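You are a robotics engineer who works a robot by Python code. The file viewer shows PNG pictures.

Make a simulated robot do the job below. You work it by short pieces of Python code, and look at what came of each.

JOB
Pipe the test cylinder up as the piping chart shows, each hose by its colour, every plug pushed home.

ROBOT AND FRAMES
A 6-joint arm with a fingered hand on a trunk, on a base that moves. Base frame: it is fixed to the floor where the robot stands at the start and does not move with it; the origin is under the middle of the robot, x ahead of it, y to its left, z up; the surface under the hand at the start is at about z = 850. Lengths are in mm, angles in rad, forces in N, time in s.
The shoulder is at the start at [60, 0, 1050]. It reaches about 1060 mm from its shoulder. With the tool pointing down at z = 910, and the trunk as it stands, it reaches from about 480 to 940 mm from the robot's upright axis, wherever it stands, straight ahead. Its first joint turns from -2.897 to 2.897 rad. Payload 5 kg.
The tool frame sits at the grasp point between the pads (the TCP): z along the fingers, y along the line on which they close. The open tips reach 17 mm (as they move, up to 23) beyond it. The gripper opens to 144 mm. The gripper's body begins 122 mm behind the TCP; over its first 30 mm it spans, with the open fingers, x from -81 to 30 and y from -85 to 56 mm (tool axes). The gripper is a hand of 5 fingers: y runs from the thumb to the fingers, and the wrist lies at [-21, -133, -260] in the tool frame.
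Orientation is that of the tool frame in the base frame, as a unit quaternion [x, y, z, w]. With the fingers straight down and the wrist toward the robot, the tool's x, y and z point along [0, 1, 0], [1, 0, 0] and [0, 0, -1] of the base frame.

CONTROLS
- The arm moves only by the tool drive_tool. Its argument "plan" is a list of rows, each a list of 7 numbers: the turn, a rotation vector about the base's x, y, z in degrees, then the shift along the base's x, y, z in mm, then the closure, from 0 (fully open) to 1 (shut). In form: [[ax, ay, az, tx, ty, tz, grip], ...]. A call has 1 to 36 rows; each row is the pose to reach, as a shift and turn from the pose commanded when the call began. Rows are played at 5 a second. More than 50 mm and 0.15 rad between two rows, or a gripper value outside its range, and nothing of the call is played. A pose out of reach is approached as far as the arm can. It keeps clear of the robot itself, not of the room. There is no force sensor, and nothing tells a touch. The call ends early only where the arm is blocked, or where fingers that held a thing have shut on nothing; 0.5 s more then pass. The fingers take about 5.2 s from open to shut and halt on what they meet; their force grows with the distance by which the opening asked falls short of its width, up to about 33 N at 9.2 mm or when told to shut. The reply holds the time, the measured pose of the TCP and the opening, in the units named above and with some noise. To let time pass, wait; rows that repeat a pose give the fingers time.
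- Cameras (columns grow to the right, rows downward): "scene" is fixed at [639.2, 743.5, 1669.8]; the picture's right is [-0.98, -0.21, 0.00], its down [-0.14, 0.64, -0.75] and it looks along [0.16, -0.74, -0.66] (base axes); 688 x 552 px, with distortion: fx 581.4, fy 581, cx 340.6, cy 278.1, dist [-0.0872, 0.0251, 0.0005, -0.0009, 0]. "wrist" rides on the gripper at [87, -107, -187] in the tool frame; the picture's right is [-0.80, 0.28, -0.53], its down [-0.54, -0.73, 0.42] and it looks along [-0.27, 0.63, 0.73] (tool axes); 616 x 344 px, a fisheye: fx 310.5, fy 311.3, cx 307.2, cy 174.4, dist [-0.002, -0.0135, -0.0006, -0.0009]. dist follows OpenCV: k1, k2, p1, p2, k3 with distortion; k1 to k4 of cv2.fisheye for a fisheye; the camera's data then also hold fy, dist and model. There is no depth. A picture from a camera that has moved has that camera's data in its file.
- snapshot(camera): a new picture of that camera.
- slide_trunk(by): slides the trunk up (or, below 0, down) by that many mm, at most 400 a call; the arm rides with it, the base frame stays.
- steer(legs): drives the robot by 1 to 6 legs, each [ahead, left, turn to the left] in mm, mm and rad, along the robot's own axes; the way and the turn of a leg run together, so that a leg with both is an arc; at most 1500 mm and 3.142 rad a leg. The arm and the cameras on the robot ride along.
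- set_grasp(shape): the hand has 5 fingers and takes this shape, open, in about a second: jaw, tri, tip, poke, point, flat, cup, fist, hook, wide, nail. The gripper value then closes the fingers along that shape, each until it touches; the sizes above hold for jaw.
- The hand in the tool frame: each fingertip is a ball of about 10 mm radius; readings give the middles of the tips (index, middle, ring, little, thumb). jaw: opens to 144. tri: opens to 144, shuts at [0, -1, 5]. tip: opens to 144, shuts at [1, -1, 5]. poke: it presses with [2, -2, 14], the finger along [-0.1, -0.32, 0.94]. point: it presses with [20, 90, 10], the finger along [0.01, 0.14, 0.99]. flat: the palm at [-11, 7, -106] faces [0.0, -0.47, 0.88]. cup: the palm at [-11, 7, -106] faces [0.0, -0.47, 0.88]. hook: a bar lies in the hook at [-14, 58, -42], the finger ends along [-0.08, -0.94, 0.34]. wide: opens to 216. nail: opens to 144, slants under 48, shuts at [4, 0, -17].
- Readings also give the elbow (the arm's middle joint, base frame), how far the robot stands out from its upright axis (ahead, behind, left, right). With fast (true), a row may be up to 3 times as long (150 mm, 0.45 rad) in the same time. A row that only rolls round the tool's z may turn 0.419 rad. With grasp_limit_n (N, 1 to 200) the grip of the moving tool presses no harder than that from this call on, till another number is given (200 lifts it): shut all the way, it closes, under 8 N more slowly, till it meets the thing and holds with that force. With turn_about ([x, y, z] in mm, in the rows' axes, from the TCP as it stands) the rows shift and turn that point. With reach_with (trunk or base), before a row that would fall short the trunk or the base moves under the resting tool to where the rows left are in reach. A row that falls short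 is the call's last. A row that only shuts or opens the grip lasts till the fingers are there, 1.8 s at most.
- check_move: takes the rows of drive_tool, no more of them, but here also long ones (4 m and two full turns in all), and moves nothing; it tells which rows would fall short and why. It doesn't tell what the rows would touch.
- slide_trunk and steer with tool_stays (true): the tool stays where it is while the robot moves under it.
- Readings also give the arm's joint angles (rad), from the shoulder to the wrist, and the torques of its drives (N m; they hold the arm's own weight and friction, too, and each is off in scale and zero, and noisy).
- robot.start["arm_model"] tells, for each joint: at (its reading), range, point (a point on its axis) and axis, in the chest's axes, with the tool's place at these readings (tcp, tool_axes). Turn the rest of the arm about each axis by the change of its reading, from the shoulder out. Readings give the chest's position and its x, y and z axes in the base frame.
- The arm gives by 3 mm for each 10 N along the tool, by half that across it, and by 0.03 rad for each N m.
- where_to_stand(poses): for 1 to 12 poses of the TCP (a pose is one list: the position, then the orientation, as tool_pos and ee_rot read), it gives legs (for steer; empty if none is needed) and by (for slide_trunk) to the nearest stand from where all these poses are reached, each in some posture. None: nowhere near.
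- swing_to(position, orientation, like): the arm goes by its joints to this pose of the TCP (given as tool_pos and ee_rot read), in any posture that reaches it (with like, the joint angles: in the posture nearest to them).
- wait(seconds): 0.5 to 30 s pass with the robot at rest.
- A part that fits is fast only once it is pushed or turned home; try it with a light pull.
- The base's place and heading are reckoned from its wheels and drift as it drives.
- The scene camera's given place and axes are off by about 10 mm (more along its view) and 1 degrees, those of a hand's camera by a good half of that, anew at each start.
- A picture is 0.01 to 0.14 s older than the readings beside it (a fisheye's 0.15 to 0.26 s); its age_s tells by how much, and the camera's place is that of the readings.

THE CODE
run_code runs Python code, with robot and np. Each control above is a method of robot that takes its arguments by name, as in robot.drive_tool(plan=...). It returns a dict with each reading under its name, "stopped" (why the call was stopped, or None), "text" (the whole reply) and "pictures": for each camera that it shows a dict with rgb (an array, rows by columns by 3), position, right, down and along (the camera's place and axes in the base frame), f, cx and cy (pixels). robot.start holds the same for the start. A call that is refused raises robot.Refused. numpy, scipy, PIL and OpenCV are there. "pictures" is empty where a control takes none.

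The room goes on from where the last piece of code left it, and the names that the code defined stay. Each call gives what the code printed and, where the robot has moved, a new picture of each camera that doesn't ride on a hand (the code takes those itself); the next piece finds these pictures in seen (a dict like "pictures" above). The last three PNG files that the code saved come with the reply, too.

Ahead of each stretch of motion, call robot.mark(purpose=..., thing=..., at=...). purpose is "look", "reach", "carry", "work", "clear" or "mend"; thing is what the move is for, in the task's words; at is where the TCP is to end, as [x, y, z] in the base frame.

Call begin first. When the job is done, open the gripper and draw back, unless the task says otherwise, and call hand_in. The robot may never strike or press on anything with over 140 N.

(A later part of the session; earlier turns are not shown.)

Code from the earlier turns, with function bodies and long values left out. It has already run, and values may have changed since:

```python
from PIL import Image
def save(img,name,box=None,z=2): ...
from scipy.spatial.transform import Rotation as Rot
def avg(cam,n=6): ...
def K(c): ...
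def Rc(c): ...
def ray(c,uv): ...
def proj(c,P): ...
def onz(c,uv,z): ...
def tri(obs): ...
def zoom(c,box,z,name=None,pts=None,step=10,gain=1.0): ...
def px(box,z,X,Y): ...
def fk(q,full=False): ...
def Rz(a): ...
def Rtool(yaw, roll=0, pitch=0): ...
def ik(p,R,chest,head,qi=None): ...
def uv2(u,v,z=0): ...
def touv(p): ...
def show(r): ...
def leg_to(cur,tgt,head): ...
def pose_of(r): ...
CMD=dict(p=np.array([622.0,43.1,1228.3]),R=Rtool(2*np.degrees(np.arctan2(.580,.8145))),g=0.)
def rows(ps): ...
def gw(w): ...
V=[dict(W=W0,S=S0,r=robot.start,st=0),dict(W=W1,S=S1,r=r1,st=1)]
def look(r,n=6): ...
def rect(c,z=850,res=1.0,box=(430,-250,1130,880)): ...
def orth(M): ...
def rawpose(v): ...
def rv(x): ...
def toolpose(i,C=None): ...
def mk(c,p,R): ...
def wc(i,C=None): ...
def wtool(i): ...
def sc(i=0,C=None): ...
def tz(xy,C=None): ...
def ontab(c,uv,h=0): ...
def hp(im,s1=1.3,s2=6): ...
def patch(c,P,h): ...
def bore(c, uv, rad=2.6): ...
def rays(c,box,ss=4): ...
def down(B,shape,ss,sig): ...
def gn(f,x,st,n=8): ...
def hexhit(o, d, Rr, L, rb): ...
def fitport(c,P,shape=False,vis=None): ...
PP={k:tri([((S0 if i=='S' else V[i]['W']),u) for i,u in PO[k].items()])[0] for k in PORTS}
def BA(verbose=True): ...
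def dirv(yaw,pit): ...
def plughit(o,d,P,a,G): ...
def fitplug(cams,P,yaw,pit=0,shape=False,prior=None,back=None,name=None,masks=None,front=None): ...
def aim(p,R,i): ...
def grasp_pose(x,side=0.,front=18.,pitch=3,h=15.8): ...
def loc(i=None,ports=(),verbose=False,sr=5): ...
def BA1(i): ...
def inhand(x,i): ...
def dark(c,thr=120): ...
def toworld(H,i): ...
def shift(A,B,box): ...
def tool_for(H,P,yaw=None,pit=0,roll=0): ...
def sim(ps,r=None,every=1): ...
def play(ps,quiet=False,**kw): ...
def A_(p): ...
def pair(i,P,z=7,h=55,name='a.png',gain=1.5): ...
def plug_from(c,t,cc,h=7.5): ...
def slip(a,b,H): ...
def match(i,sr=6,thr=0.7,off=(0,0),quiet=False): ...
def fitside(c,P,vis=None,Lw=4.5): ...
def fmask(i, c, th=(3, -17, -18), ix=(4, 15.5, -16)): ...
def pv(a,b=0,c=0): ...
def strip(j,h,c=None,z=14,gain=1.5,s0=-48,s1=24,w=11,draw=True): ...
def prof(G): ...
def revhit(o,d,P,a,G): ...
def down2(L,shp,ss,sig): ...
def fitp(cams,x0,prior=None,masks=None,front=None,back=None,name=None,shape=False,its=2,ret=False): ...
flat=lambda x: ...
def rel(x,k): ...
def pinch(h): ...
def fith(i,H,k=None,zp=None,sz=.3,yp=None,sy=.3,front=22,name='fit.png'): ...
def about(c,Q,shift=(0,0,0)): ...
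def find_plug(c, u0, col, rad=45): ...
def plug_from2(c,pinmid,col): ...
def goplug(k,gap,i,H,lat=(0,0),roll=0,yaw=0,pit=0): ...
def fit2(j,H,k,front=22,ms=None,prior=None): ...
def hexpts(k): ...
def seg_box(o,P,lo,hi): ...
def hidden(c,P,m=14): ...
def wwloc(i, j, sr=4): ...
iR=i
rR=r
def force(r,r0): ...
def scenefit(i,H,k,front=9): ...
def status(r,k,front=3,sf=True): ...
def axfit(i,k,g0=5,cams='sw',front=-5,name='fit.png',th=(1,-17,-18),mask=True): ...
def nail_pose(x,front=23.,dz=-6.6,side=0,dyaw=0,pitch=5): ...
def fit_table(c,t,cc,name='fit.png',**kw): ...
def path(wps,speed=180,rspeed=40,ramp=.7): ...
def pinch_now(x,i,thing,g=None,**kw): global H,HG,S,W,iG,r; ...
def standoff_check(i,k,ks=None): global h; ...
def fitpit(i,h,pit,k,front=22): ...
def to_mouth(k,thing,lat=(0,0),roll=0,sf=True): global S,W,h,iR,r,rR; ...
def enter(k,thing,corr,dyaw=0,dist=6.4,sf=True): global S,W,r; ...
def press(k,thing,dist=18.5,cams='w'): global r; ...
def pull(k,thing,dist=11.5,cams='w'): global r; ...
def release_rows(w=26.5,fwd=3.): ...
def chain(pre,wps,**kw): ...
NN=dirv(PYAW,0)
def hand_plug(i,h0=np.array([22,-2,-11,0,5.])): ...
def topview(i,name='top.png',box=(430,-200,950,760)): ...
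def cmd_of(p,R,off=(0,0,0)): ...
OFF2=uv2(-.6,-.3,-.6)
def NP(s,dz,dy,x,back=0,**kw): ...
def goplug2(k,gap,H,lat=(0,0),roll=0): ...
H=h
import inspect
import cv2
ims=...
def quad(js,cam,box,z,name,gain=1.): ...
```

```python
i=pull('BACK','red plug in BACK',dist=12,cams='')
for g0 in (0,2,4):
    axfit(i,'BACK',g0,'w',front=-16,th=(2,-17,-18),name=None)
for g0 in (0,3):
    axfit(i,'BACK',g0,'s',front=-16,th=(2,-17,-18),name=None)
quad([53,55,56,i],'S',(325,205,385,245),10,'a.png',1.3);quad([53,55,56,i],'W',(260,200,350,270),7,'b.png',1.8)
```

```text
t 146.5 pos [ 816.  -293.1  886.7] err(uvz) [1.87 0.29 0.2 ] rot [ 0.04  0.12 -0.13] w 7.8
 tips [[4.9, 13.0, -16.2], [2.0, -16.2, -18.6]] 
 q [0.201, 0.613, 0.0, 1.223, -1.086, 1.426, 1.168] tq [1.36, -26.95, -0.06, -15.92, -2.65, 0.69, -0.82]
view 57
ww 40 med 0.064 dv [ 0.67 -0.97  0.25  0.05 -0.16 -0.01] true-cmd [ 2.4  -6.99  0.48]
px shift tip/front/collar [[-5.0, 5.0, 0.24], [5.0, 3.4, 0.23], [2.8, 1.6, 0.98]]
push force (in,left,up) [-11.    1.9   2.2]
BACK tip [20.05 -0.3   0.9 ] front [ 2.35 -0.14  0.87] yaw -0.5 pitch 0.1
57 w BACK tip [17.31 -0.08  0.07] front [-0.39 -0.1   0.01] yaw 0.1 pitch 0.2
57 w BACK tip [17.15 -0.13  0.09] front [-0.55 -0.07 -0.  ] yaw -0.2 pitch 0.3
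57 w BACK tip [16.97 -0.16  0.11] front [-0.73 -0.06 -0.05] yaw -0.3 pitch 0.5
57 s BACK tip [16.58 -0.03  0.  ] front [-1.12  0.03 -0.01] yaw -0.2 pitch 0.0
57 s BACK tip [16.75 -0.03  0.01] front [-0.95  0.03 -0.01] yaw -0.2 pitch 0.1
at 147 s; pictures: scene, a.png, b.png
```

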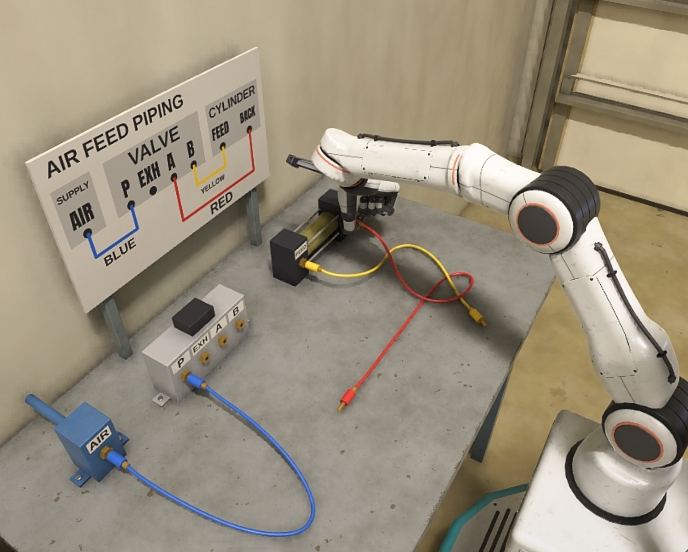

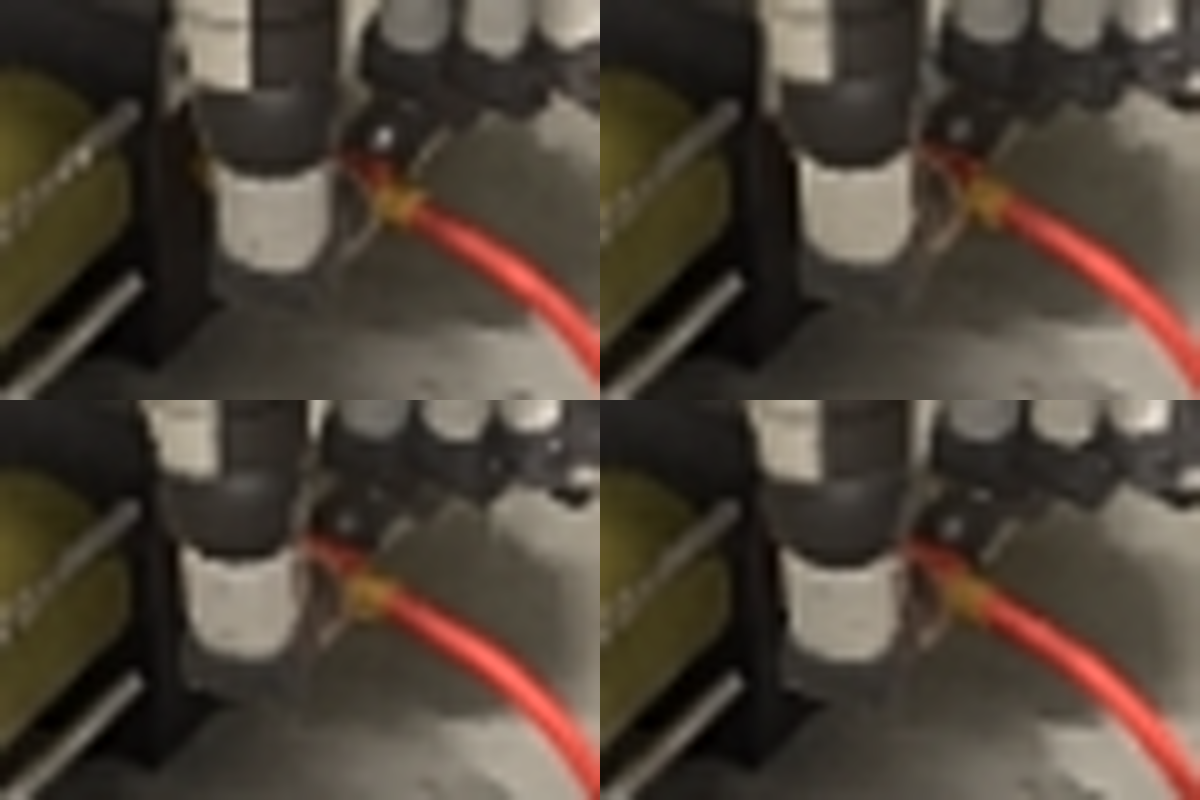

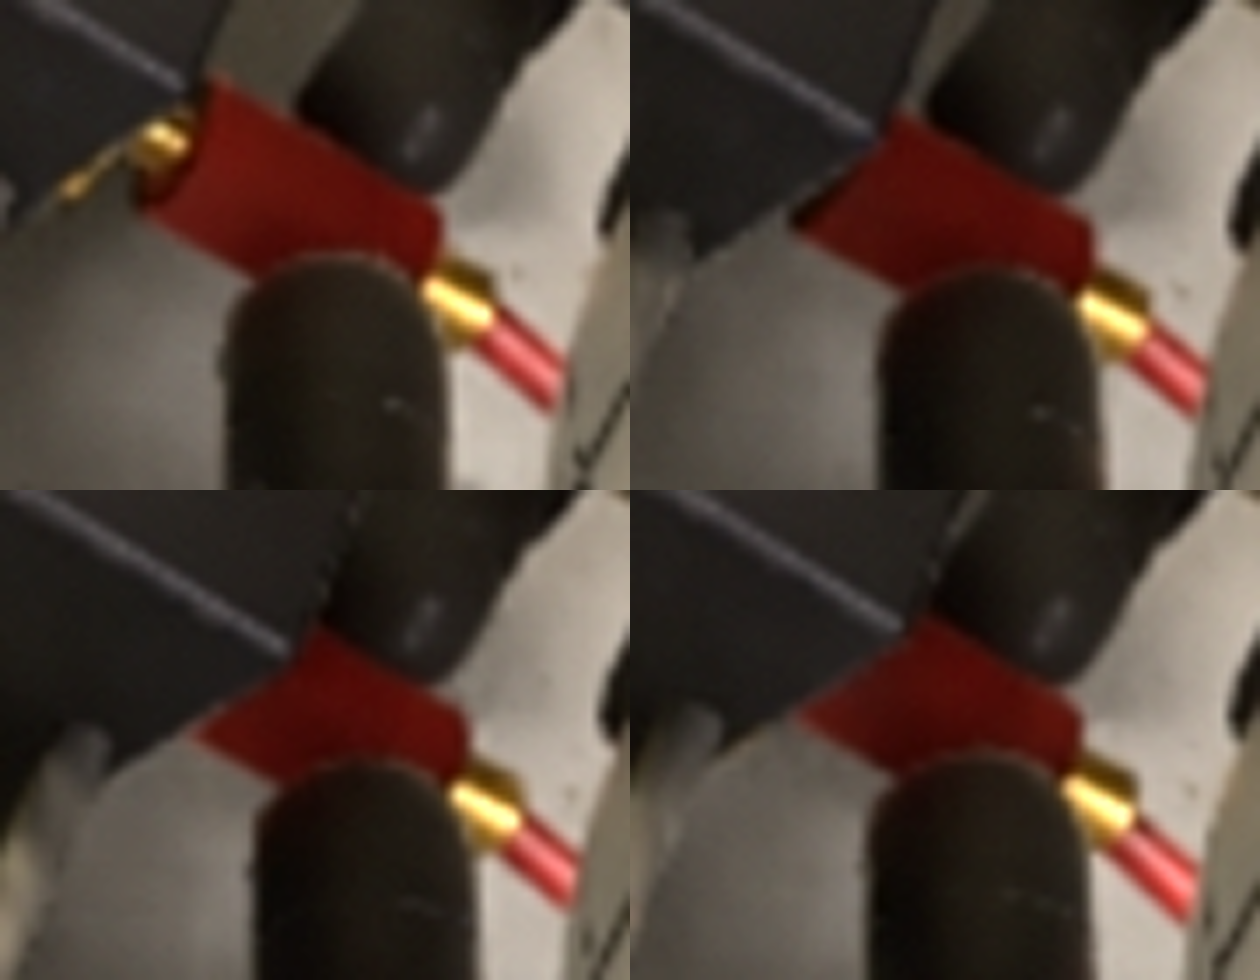

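```python
for n,v in enumerate(V):
    rr=v['r']
    if 'cmd' in rr and n>10:
        c=rr['cmd'];print(n,v['st'],rr['time'],touv(c['p']).round(1),touv(pose_of(rr)[0]).round(1),Rot.from_matrix(c['R']@np.diag([1,-1,-1.])).as_euler('ZYX',degrees=True).round(1),round(c['g'],2),rr['grip_width'])
print({k:touv(v) for k,v in PP.items()},OFF2)
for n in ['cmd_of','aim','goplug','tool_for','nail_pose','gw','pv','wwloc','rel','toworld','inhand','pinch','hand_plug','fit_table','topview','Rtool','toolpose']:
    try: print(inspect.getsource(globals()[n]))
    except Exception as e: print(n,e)
```

```text
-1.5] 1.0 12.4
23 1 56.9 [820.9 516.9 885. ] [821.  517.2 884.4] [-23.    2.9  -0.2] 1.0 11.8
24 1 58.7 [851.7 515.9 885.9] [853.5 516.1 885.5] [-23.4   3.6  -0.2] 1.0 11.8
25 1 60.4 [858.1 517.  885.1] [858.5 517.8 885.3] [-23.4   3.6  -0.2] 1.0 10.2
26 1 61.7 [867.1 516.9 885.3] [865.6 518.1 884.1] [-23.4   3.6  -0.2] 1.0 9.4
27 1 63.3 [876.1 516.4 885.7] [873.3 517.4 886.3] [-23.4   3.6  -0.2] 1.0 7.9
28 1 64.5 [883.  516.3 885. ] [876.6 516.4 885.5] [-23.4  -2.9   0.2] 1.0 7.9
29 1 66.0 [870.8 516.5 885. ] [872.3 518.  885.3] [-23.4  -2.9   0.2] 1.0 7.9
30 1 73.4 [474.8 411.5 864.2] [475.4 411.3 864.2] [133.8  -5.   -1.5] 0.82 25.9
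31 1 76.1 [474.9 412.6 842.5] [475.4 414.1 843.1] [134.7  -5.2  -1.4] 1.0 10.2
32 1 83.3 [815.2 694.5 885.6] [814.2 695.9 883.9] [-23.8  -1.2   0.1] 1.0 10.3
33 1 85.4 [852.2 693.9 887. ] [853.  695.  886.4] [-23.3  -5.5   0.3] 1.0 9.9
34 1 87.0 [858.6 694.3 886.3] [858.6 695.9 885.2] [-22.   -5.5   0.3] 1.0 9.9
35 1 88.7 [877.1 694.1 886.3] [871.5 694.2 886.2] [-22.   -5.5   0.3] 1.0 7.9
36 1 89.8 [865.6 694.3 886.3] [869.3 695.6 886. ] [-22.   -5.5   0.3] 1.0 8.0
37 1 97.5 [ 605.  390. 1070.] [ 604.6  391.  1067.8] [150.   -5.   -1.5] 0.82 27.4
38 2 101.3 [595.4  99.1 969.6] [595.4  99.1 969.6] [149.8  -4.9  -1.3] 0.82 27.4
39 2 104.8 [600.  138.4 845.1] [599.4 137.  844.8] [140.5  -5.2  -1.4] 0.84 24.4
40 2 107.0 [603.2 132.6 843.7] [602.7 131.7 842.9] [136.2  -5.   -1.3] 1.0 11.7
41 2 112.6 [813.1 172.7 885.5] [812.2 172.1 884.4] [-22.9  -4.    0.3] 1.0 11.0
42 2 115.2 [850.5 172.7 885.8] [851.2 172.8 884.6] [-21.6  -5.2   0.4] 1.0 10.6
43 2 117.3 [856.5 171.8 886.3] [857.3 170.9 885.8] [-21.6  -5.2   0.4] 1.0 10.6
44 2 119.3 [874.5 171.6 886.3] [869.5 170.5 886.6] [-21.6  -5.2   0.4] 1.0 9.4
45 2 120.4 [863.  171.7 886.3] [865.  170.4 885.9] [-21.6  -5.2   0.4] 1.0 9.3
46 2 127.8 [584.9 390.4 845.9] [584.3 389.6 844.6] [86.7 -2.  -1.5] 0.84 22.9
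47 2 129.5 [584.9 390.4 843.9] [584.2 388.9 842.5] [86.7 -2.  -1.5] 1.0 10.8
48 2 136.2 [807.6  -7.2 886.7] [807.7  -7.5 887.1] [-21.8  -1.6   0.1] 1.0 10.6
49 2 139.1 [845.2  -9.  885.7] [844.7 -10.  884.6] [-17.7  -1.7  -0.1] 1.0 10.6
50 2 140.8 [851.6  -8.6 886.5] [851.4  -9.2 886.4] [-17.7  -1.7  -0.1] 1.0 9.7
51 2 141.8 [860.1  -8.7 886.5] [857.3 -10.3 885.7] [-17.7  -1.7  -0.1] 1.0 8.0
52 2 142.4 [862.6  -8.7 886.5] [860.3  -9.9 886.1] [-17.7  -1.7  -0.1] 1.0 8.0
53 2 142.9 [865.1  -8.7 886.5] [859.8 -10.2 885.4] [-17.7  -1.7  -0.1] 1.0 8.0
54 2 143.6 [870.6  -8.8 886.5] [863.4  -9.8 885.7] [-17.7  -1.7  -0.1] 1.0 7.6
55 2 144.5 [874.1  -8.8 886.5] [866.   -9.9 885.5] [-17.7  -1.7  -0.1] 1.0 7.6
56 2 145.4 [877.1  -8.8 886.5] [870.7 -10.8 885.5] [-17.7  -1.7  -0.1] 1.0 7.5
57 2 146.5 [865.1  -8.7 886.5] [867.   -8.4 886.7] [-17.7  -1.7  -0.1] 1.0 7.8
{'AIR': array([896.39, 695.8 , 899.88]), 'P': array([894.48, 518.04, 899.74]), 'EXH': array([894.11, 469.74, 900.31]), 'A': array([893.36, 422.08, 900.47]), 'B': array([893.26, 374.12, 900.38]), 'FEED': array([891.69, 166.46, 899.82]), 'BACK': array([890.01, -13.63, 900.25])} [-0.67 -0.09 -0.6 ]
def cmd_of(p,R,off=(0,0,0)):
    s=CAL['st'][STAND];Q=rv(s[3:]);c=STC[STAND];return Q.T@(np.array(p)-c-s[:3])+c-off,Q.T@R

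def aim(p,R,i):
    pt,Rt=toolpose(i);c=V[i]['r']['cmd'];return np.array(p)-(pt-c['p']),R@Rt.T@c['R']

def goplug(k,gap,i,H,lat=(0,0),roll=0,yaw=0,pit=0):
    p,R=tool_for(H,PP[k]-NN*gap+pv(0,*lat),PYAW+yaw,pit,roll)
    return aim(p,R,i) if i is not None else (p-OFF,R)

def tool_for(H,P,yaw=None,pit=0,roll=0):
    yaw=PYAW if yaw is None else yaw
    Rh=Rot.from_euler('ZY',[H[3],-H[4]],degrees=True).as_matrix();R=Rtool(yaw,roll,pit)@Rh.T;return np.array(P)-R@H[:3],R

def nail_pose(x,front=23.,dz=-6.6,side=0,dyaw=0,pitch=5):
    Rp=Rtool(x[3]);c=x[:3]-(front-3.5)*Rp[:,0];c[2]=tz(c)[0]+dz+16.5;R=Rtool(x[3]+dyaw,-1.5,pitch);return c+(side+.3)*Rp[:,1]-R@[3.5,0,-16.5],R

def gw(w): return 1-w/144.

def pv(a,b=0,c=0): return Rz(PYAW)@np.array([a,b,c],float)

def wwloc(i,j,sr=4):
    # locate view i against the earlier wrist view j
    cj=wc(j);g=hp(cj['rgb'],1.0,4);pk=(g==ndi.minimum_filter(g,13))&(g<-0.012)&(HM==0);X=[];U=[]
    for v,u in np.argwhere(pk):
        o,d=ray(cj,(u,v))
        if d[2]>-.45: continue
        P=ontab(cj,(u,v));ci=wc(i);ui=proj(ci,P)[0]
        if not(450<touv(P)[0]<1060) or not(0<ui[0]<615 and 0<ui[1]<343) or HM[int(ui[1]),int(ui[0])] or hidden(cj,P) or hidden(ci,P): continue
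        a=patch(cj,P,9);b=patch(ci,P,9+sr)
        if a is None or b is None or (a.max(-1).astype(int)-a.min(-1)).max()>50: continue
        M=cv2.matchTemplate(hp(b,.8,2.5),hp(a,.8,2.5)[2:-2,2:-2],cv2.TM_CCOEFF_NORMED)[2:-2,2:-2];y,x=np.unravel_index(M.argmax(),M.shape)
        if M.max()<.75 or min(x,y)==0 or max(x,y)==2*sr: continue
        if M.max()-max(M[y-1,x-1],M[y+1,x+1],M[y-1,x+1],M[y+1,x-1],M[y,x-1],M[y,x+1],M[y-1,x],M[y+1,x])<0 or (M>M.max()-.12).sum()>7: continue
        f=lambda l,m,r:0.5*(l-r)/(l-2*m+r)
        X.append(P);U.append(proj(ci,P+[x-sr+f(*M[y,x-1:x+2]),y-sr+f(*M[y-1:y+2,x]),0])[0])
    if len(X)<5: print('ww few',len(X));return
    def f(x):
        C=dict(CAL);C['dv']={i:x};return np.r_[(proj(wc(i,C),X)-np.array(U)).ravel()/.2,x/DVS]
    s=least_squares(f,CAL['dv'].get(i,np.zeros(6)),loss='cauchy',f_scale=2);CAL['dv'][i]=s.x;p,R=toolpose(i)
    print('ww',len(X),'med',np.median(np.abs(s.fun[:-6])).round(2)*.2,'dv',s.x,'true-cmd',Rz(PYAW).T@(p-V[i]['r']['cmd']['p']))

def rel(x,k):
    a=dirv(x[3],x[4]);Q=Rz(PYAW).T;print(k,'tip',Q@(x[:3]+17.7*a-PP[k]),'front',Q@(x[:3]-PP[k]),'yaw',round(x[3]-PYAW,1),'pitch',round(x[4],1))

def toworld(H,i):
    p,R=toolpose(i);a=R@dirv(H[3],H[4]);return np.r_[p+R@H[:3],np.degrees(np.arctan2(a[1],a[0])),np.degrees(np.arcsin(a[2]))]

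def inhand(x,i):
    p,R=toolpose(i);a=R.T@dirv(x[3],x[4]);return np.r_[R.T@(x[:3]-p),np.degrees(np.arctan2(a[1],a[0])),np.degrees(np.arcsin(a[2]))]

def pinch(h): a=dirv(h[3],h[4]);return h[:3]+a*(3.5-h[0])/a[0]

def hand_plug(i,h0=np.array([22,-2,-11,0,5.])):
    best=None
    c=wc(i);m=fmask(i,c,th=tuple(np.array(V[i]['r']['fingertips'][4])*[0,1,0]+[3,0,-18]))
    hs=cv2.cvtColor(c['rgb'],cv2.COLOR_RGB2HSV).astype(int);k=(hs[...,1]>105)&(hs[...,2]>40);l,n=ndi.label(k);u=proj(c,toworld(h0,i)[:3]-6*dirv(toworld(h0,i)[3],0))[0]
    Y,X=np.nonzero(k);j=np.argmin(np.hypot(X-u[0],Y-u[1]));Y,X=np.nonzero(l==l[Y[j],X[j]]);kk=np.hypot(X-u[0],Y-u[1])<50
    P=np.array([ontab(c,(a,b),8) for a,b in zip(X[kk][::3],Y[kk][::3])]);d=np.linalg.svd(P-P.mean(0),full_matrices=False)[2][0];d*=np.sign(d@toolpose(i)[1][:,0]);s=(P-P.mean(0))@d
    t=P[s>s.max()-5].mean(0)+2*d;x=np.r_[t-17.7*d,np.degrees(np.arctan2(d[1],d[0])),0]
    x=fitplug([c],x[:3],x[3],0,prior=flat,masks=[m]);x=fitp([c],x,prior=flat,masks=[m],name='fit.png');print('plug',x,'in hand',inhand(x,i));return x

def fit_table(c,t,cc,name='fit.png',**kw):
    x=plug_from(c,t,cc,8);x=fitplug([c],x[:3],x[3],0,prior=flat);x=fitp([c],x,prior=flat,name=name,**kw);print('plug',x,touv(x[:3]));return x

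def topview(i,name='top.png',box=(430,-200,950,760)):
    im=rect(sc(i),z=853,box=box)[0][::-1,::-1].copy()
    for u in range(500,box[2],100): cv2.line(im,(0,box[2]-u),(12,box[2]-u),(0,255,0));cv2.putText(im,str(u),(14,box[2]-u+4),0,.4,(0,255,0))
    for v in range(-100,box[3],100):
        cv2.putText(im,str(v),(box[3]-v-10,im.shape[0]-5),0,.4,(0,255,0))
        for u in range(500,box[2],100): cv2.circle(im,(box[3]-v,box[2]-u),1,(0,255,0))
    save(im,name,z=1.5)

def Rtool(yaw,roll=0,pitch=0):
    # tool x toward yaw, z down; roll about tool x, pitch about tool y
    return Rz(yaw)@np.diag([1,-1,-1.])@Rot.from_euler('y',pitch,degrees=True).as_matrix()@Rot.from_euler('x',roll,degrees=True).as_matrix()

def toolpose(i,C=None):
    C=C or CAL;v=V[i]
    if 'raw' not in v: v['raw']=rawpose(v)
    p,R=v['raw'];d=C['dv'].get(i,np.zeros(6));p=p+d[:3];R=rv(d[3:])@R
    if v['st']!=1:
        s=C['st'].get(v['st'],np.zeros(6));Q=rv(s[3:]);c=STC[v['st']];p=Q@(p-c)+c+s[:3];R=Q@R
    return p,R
at 147 s; pictures: none, as the robot has not moved
```

```python
HR=np.array([25.8,-.8,-13.6,1.5,2.])
p,R=goplug2('FEED',4.7,HR);print(touv(p),Rot.from_matrix(R@np.diag([1,-1,-1.])).as_euler('ZYX',degrees=True),pinch(HR))
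g=gw(25)
ps=chain(release_rows(25,2.5),[(CMD['p']+pv(-2,0,24),CMD['R'],g,60),(CMD['p']+pv(-8,40,38),CMD['R'],g),(p+pv(-6,-35,38),R,g),(p+pv(-1,0,22),R,g,120),(p,R,g,50)],speed=170,rspeed=42,ramp=.5)
print(len(ps));sim(ps,every=4)
robot.mark(purpose='mend',thing='yellow plug in FEED',at=p.tolist())
r=play(ps,grasp_limit_n=12);S,W=look(r);i=loc()
for g0 in (2,5): x=axfit(i,'FEED',g0,'w',front=-8,th=(3,-24,-18))
H=inhand(x,i);print(H,pinch(H));pair(i,x[:3]-NN*12)
```

```text
[862.3  172.1  885.87] [-18.09  -1.99  -0.06] [  3.5   -1.38 -14.38]
15
0 [868.  -9. 887.] [ 0.2   0.62  0.    1.22 -1.08  1.42  1.17] 0.0 0.0
4 [863.  -9. 910.] [ 0.2   0.59  0.    1.2  -1.09  1.46  1.12] 0.0 0.02
8 [855. 121. 924.] [-0.    0.51  0.    1.28 -1.15  1.62  1.24] 0.0 0.05
12 [862. 172. 892.] [-0.08  0.56  0.    1.29 -1.15  1.62  1.33] 0.0 0.02
14 [862. 172. 886.] [-0.08  0.56  0.    1.3  -1.15  1.61  1.35] 0.0 0.0
t 150.6 pos [ 869.6 -121.3  886.2] err(uvz) [-1.18 -0.67  0.33] rot [-0.37  0.42 -0.22] w 25.8
 tips [[3.3, 23.2, -15.3], [2.6, -23.9, -18.5]] 
 q [-0.086, 0.569, 0.0, 1.299, -1.155, 1.62, 1.347] tq [-0.19, -24.92, 0.05, -17.3, -2.86, -0.76, -0.22]
view 58
58 5 [-0.17 -0.28] [0.61 0.54]
58 3 [-0.42 -0.34] [0.09 0.28]
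dv [-0.04  0.41 -0.14  0.02 -0.   -0.  ] true [ 867.37 -126.99  886.23] [860.88 165.32 886.23] ypr [-18.42  -1.72  -0.49]
58 w FEED tip [12.07  0.05  0.12] front [-5.63 -0.27  0.1 ] yaw 1.0 pitch 0.1
58 w FEED tip [12.01  0.02  0.1 ] front [-5.69 -0.26  0.11] yaw 0.9 pitch -0.0
[ 25.52  -0.48 -12.94   0.4    1.76] [  3.5   -0.63 -13.61]
at 151 s; pictures: scene, fit.png, a.png
```

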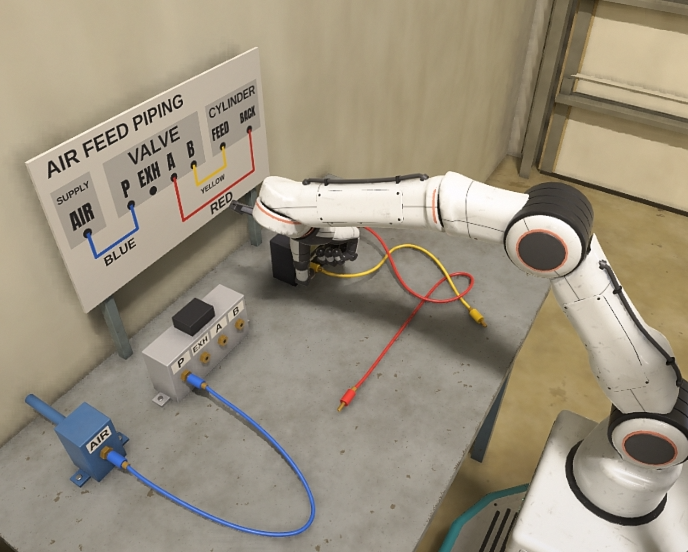

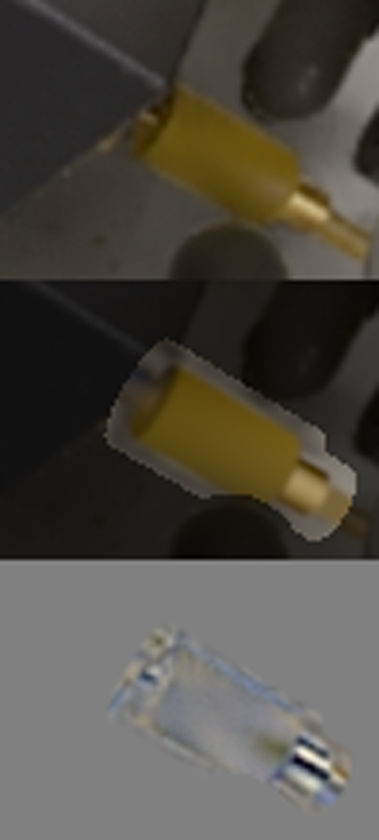

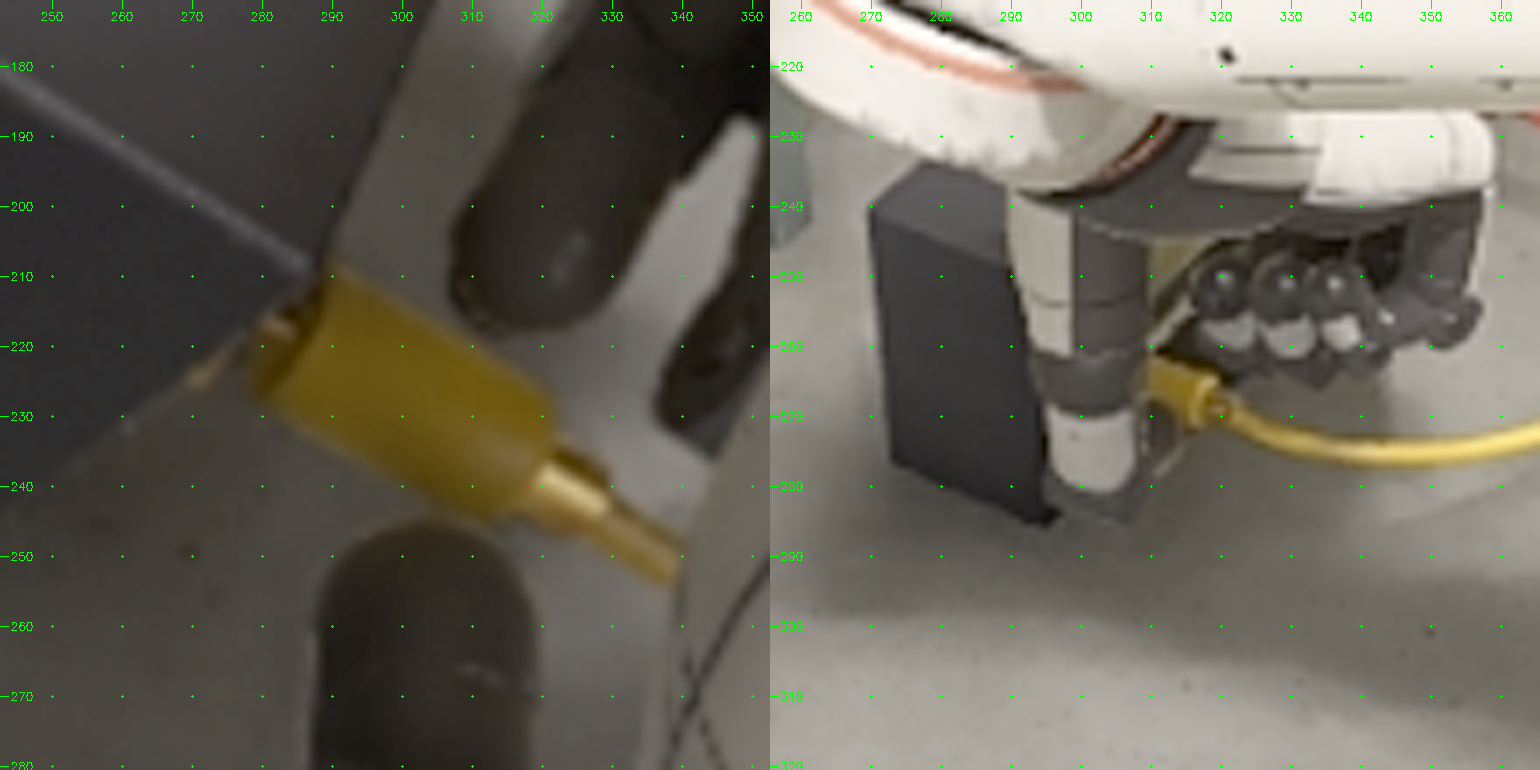

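```python
iR=i;rR=r
def gaps(i,k,th=(2,-17,-18)):
    for g0 in (0,2,5): axfit(i,k,g0,'w',front=-16 if k in('FEED','BACK') else -8,th=th,name=None)
    for g0 in (0,4): axfit(i,k,g0,'s',front=-16,th=th,name=None)
def repress(k,thing,dist=18.):
    global r
    p0=CMD['p'].copy();R=CMD['R'];robot.mark(purpose='work',thing=thing,at=(p0+pv(dist)).tolist())
    r=play([(p0,R,1.)]+[(p0+pv(s*dist),R,1.) for s in (.06,.2,.38,.56,.72,.86,.96,1)],grasp_limit_n=33);i=status(r,k,sf=False);gaps(i,k);return i
i=repress('FEED','yellow plug into FEED',18.)
```

```text
t 153.5 pos [ 878.8 -124.6  884.6] err(uvz) [-9.41 -0.59 -1.27] rot [-0.08  0.02 -0.66] w 9.0
 tips [[3.9, 13.7, -15.5], [-1.0, -14.1, -18.5]] 
 q [-0.082, 0.606, 0.0, 1.243, -1.155, 1.637, 1.335] tq [-3.77, -25.71, -0.69, -26.54, -4.07, -7.51, 0.92]
view 59
ww 79 med 0.096 dv [-0.34  0.31  0.83 -0.07 -0.05  0.01] true-cmd [-9.35 -7.16 -0.22]
px shift tip/front/collar [[-1.4, 5.0, 0.18], [5.0, 5.0, 0.55], [1.5, -5.0, 0.79]]
push force (in,left,up) [32.   2.  -1.7]
FEED tip [21.94 -0.79 -0.19] front [ 4.24 -0.92 -0.3 ] yaw 0.4 pitch 0.4
59 w FEED tip [16.78  0.17  0.04] front [-0.91 -0.26 -0.01] yaw 1.4 pitch 0.1
59 w FEED tip [16.4   0.16  0.08] front [-1.3  -0.26 -0.01] yaw 1.4 pitch 0.3
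59 w FEED tip [12.68 -0.02  0.06] front [-5.02 -0.09 -0.02] yaw 0.2 pitch 0.3
59 s FEED tip [16.08  0.1  -0.  ] front [-1.62 -0.15  0.06] yaw 0.8 pitch -0.2
59 s FEED tip [14.46  0.1  -0.  ] front [-3.24 -0.15  0.06] yaw 0.8 pitch -0.2
at 154 s; pictures: scene, a.png
```

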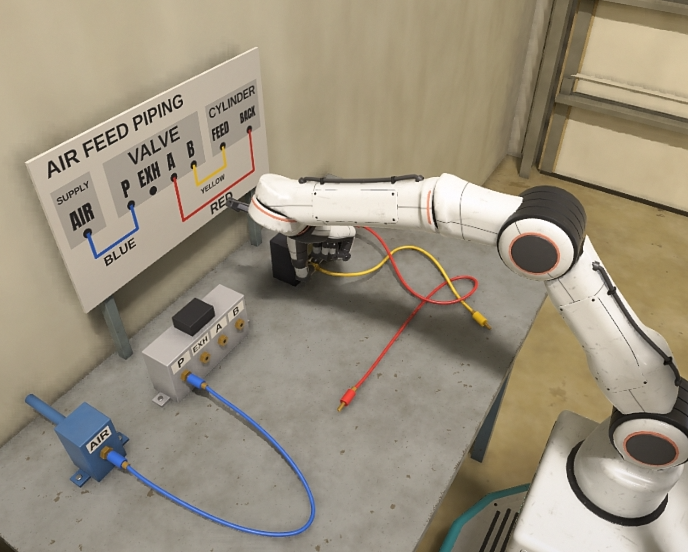

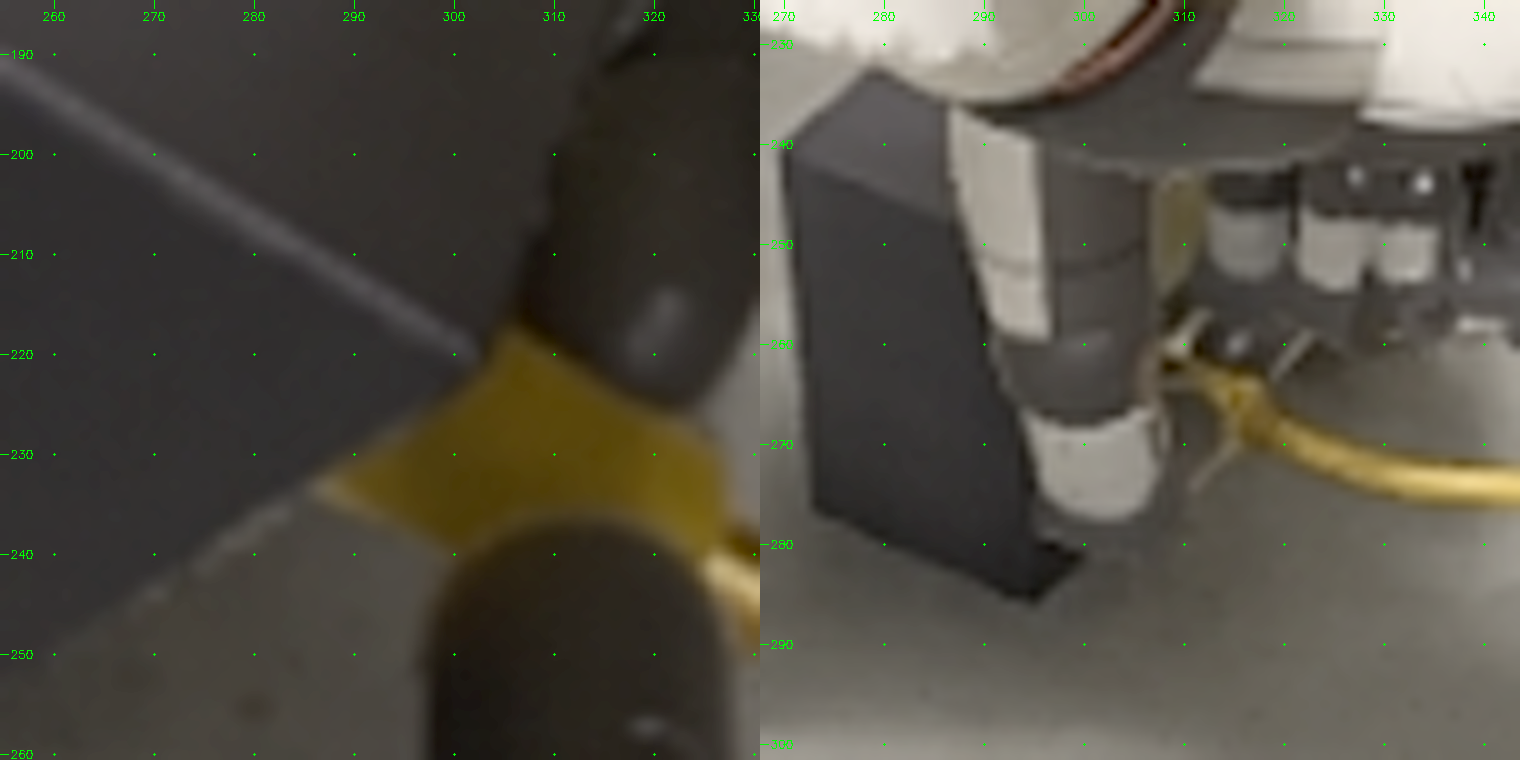

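```python
for g0 in (-2,-1,0,1): axfit(59,'FEED',g0,'w',front=-16,th=(2,-17,-18),name='fit.png')
for g0 in (-2,0,2): axfit(59,'FEED',g0,'s',front=-16,th=(2,-17,-18),name=None)
for g0 in (4,6): axfit(58,'FEED',g0,'s',front=-16,th=(3,-24,-18),name=None)
ims=[]
for j,k in ((53,'BACK'),(56,'BACK'),(58,'FEED'),(59,'FEED')):
    ims.append(zoom(V[j]['W'],(270,205,345,260),9,gain=2.,pts=proj(wc(j),[PP[k]-NN*s for s in (0,28,36)])))
Image.fromarray(np.vstack([np.hstack(ims[:2]),np.hstack(ims[2:])])).save('a.png')
topview(59)
```

```text
59 w FEED tip [16.8   0.15  0.02] front [-0.9  -0.27 -0.01] yaw 1.4 pitch 0.1
59 w FEED tip [16.87  0.15  0.05] front [-0.82 -0.25  0.02] yaw 1.3 pitch 0.1
59 w FEED tip [16.78  0.17  0.04] front [-0.91 -0.26 -0.01] yaw 1.4 pitch 0.1
59 w FEED tip [16.63  0.16  0.04] front [-1.06 -0.26 -0.03] yaw 1.4 pitch 0.2
59 s FEED tip [16.41  0.1   0.  ] front [-1.29 -0.15  0.06] yaw 0.8 pitch -0.2
59 s FEED tip [16.08  0.1  -0.  ] front [-1.62 -0.15  0.06] yaw 0.8 pitch -0.2
59 s FEED tip [16.02  0.1   0.  ] front [-1.68 -0.16  0.07] yaw 0.8 pitch -0.2
58 s FEED tip [13.37  0.1   0.  ] front [-4.32 -0.16  0.06] yaw 0.8 pitch -0.2
58 s FEED tip [12.07  0.11  0.  ] front [-5.63 -0.16  0.06] yaw 0.9 pitch -0.2
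at 154 s; pictures: fit.png, a.png, top.png
```

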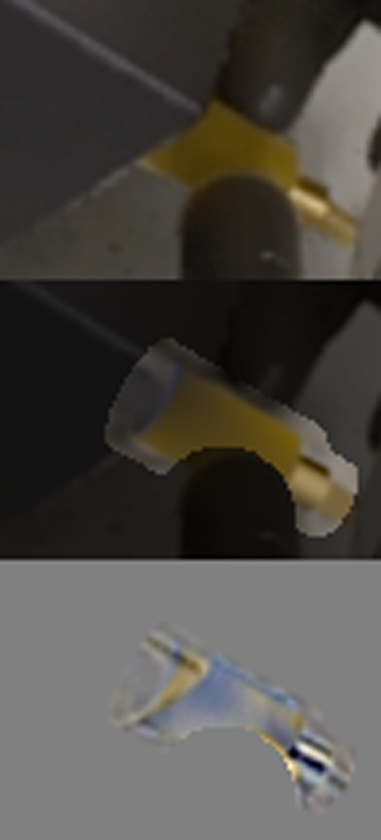

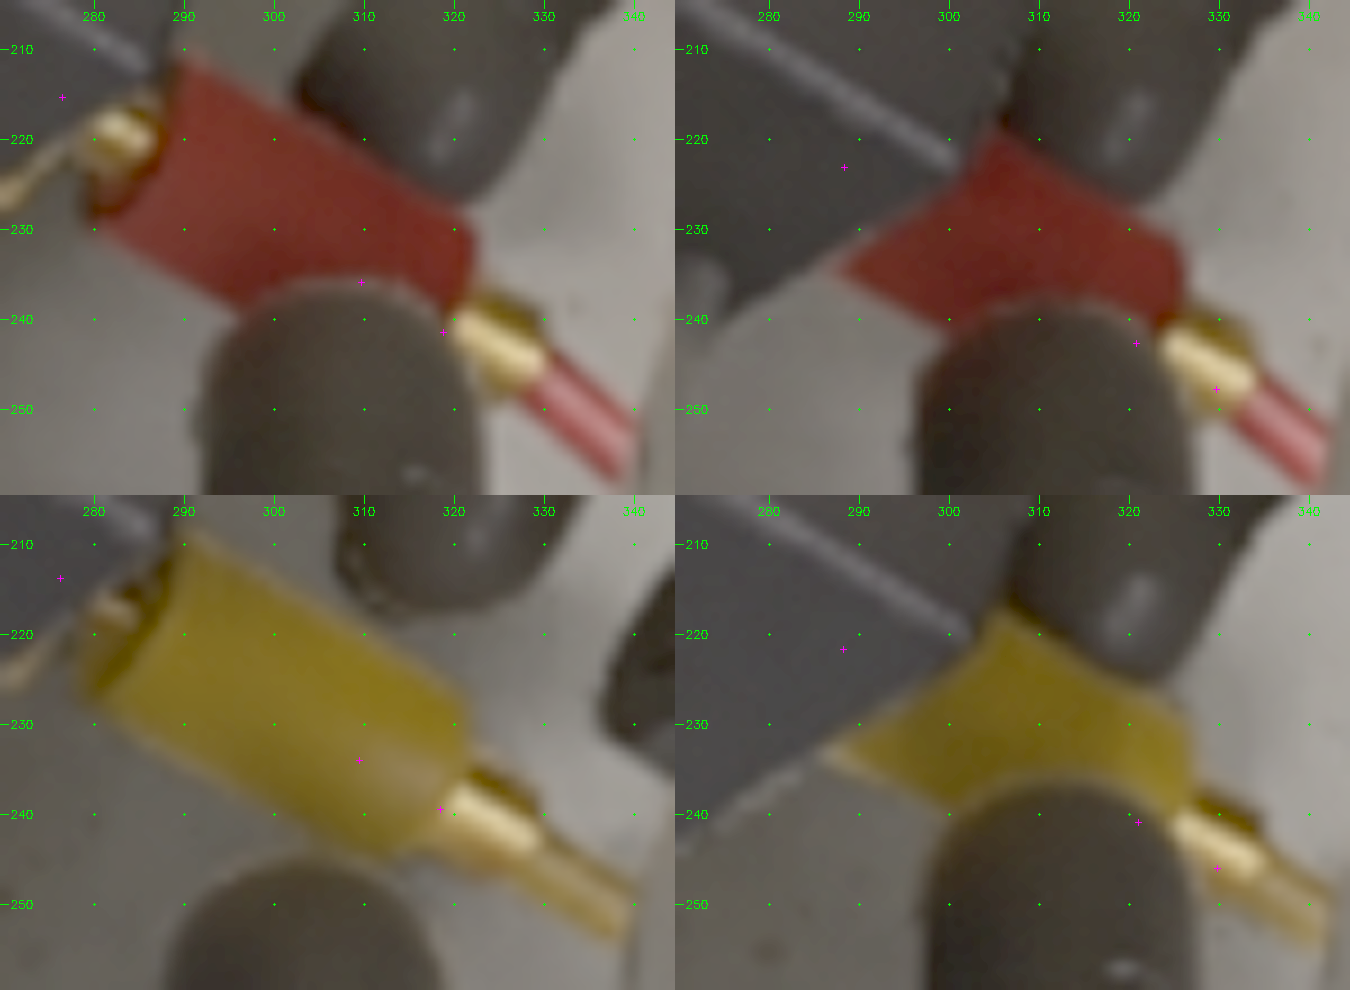

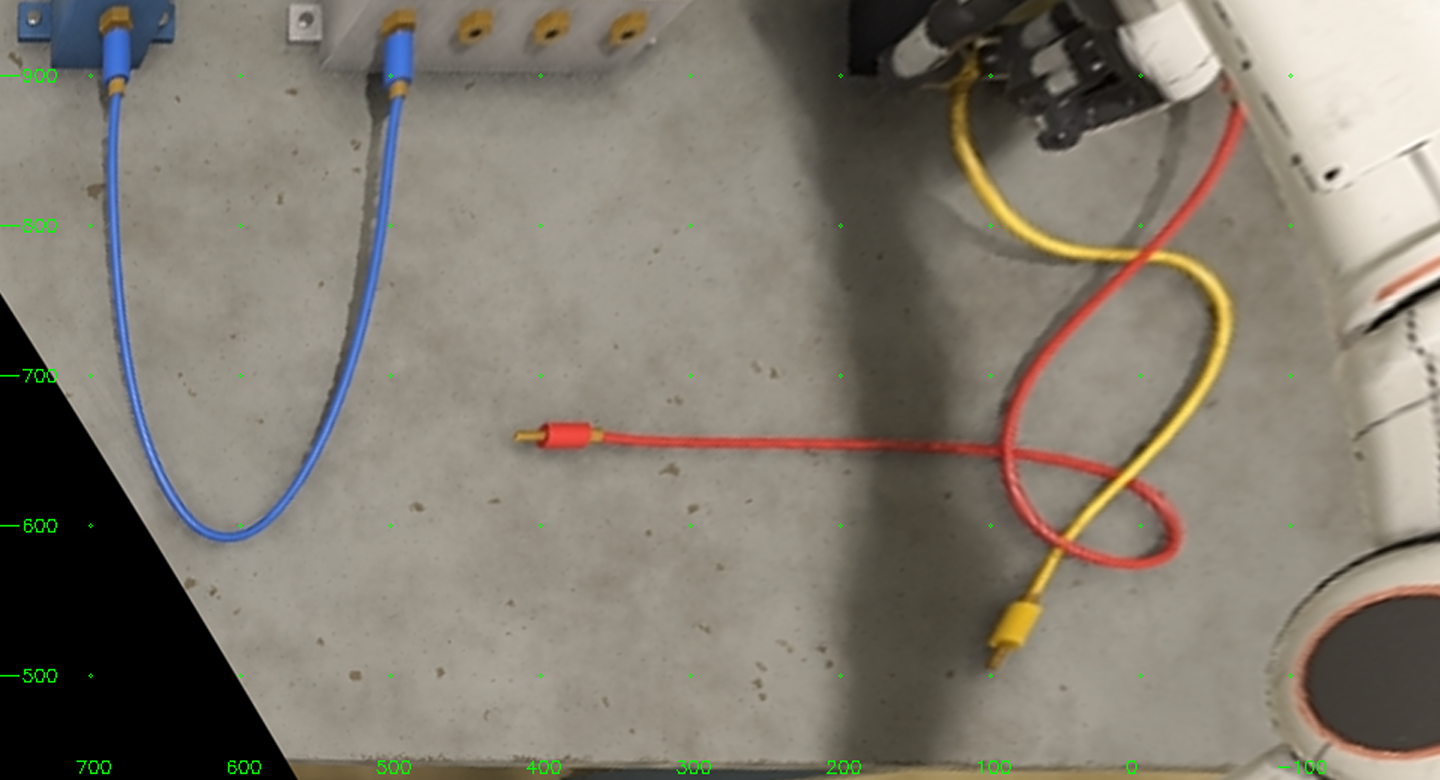

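```python
def gap0(i,k,th=(2,-17,-18),g0=-.5):
    axfit(i,k,g0,'w',front=-16 if k in('FEED','BACK') else -8,th=th,name=None);axfit(i,k,g0+.5,'s',front=-16,th=th,name=None)
p0=CMD['p'].copy();R=CMD['R'];robot.mark(purpose='work',thing='yellow plug into FEED',at=(p0+pv(2)).tolist())
r=play([(p0+pv(s*2),R,1.) for s in (.4,.8,1)],grasp_limit_n=33);i=status(r,'FEED',sf=False);gap0(i,'FEED')
i=pull('FEED','yellow plug in FEED',dist=14,cams='');gap0(i,'FEED')
ims=[]
for j,k in ((57,'BACK'),(59,'FEED'),(60,'FEED'),(61,'FEED')):
    ims.append(zoom(V[j]['W'],(270,205,345,260),9,gain=2.,pts=proj(wc(j),[PP[k]-NN*s for s in (0,28,36)])))
Image.fromarray(np.vstack([np.hstack(ims[:2]),np.hstack(ims[2:])])).save('a.png')
zoom(V[i]['S'],(385,235,515,345),8,'b.png',gain=1.3);topview(i)
```

```text
t 154.3 pos [ 880.5 -124.9  885.7] err(uvz) [-9.7  -0.3  -0.17] rot [-0.34 -0.17 -0.91] w 9.1
 tips [[3.9, 13.7, -15.5], [-1.5, -15.3, -18.9]] 
 q [-0.082, 0.611, 0.0, 1.236, -1.157, 1.639, 1.333] tq [-2.82, -25.53, 0.24, -26.93, -4.54, -8.61, 1.21]
view 60
ww 78 med 0.08600000000000001 dv [-0.86  0.2  -0.22  0.02 -0.09  0.13] true-cmd [-10.35  -7.17  -0.34]
px shift tip/front/collar [[-4.2, -3.8, 0.18], [5.0, 5.0, 0.4], [1.7, -5.0, 0.81]]
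push force (in,left,up) [37.1  0.1 -3.1]
FEED tip [22.89 -0.83 -0.17] front [ 5.19 -0.95 -0.34] yaw 0.4 pitch 0.6
60 w FEED tip [16.56  0.2   0.08] front [-1.13 -0.23 -0.03] yaw 1.4 pitch 0.3
60 s FEED tip [16.43  0.1  -0.  ] front [-1.26 -0.15  0.06] yaw 0.8 pitch -0.2
t 155.3 pos [ 878.  -123.9  885.8] err(uvz) [ 1.61 -0.31 -0.07] rot [-0.3   0.17  0.01] w 9.2
 tips [[5.0, 14.2, -16.2], [1.3, -16.2, -18.6]] 
 q [-0.084, 0.588, 0.0, 1.267, -1.155, 1.625, 1.335] tq [-0.99, -25.34, 0.17, -15.82, -2.19, 0.69, -0.65]
view 61
ww 73 med 0.07600000000000001 dv [ 0.42 -0.29  0.02  0.08 -0.15 -0.13] true-cmd [ 2.42 -7.15  0.08]
px shift tip/front/collar [[-2.2, -1.7, 0.2], [5.0, 5.0, 0.64], [1.0, -5.0, 0.79]]
push force (in,left,up) [-7.4  2.1  1.4]
FEED tip [21.72 -0.35  0.04] front [ 4.02 -0.65 -0.04] yaw 1.0 pitch 0.3
61 w FEED tip [16.66  0.08  0.06] front [-1.04 -0.16  0.  ] yaw 0.8 pitch 0.2
61 s FEED tip [17.61  0.05 -0.  ] front [-0.09 -0.06  0.02] yaw 0.3 pitch -0.1
at 155 s; pictures: scene, a.png, b.png, top.png
```

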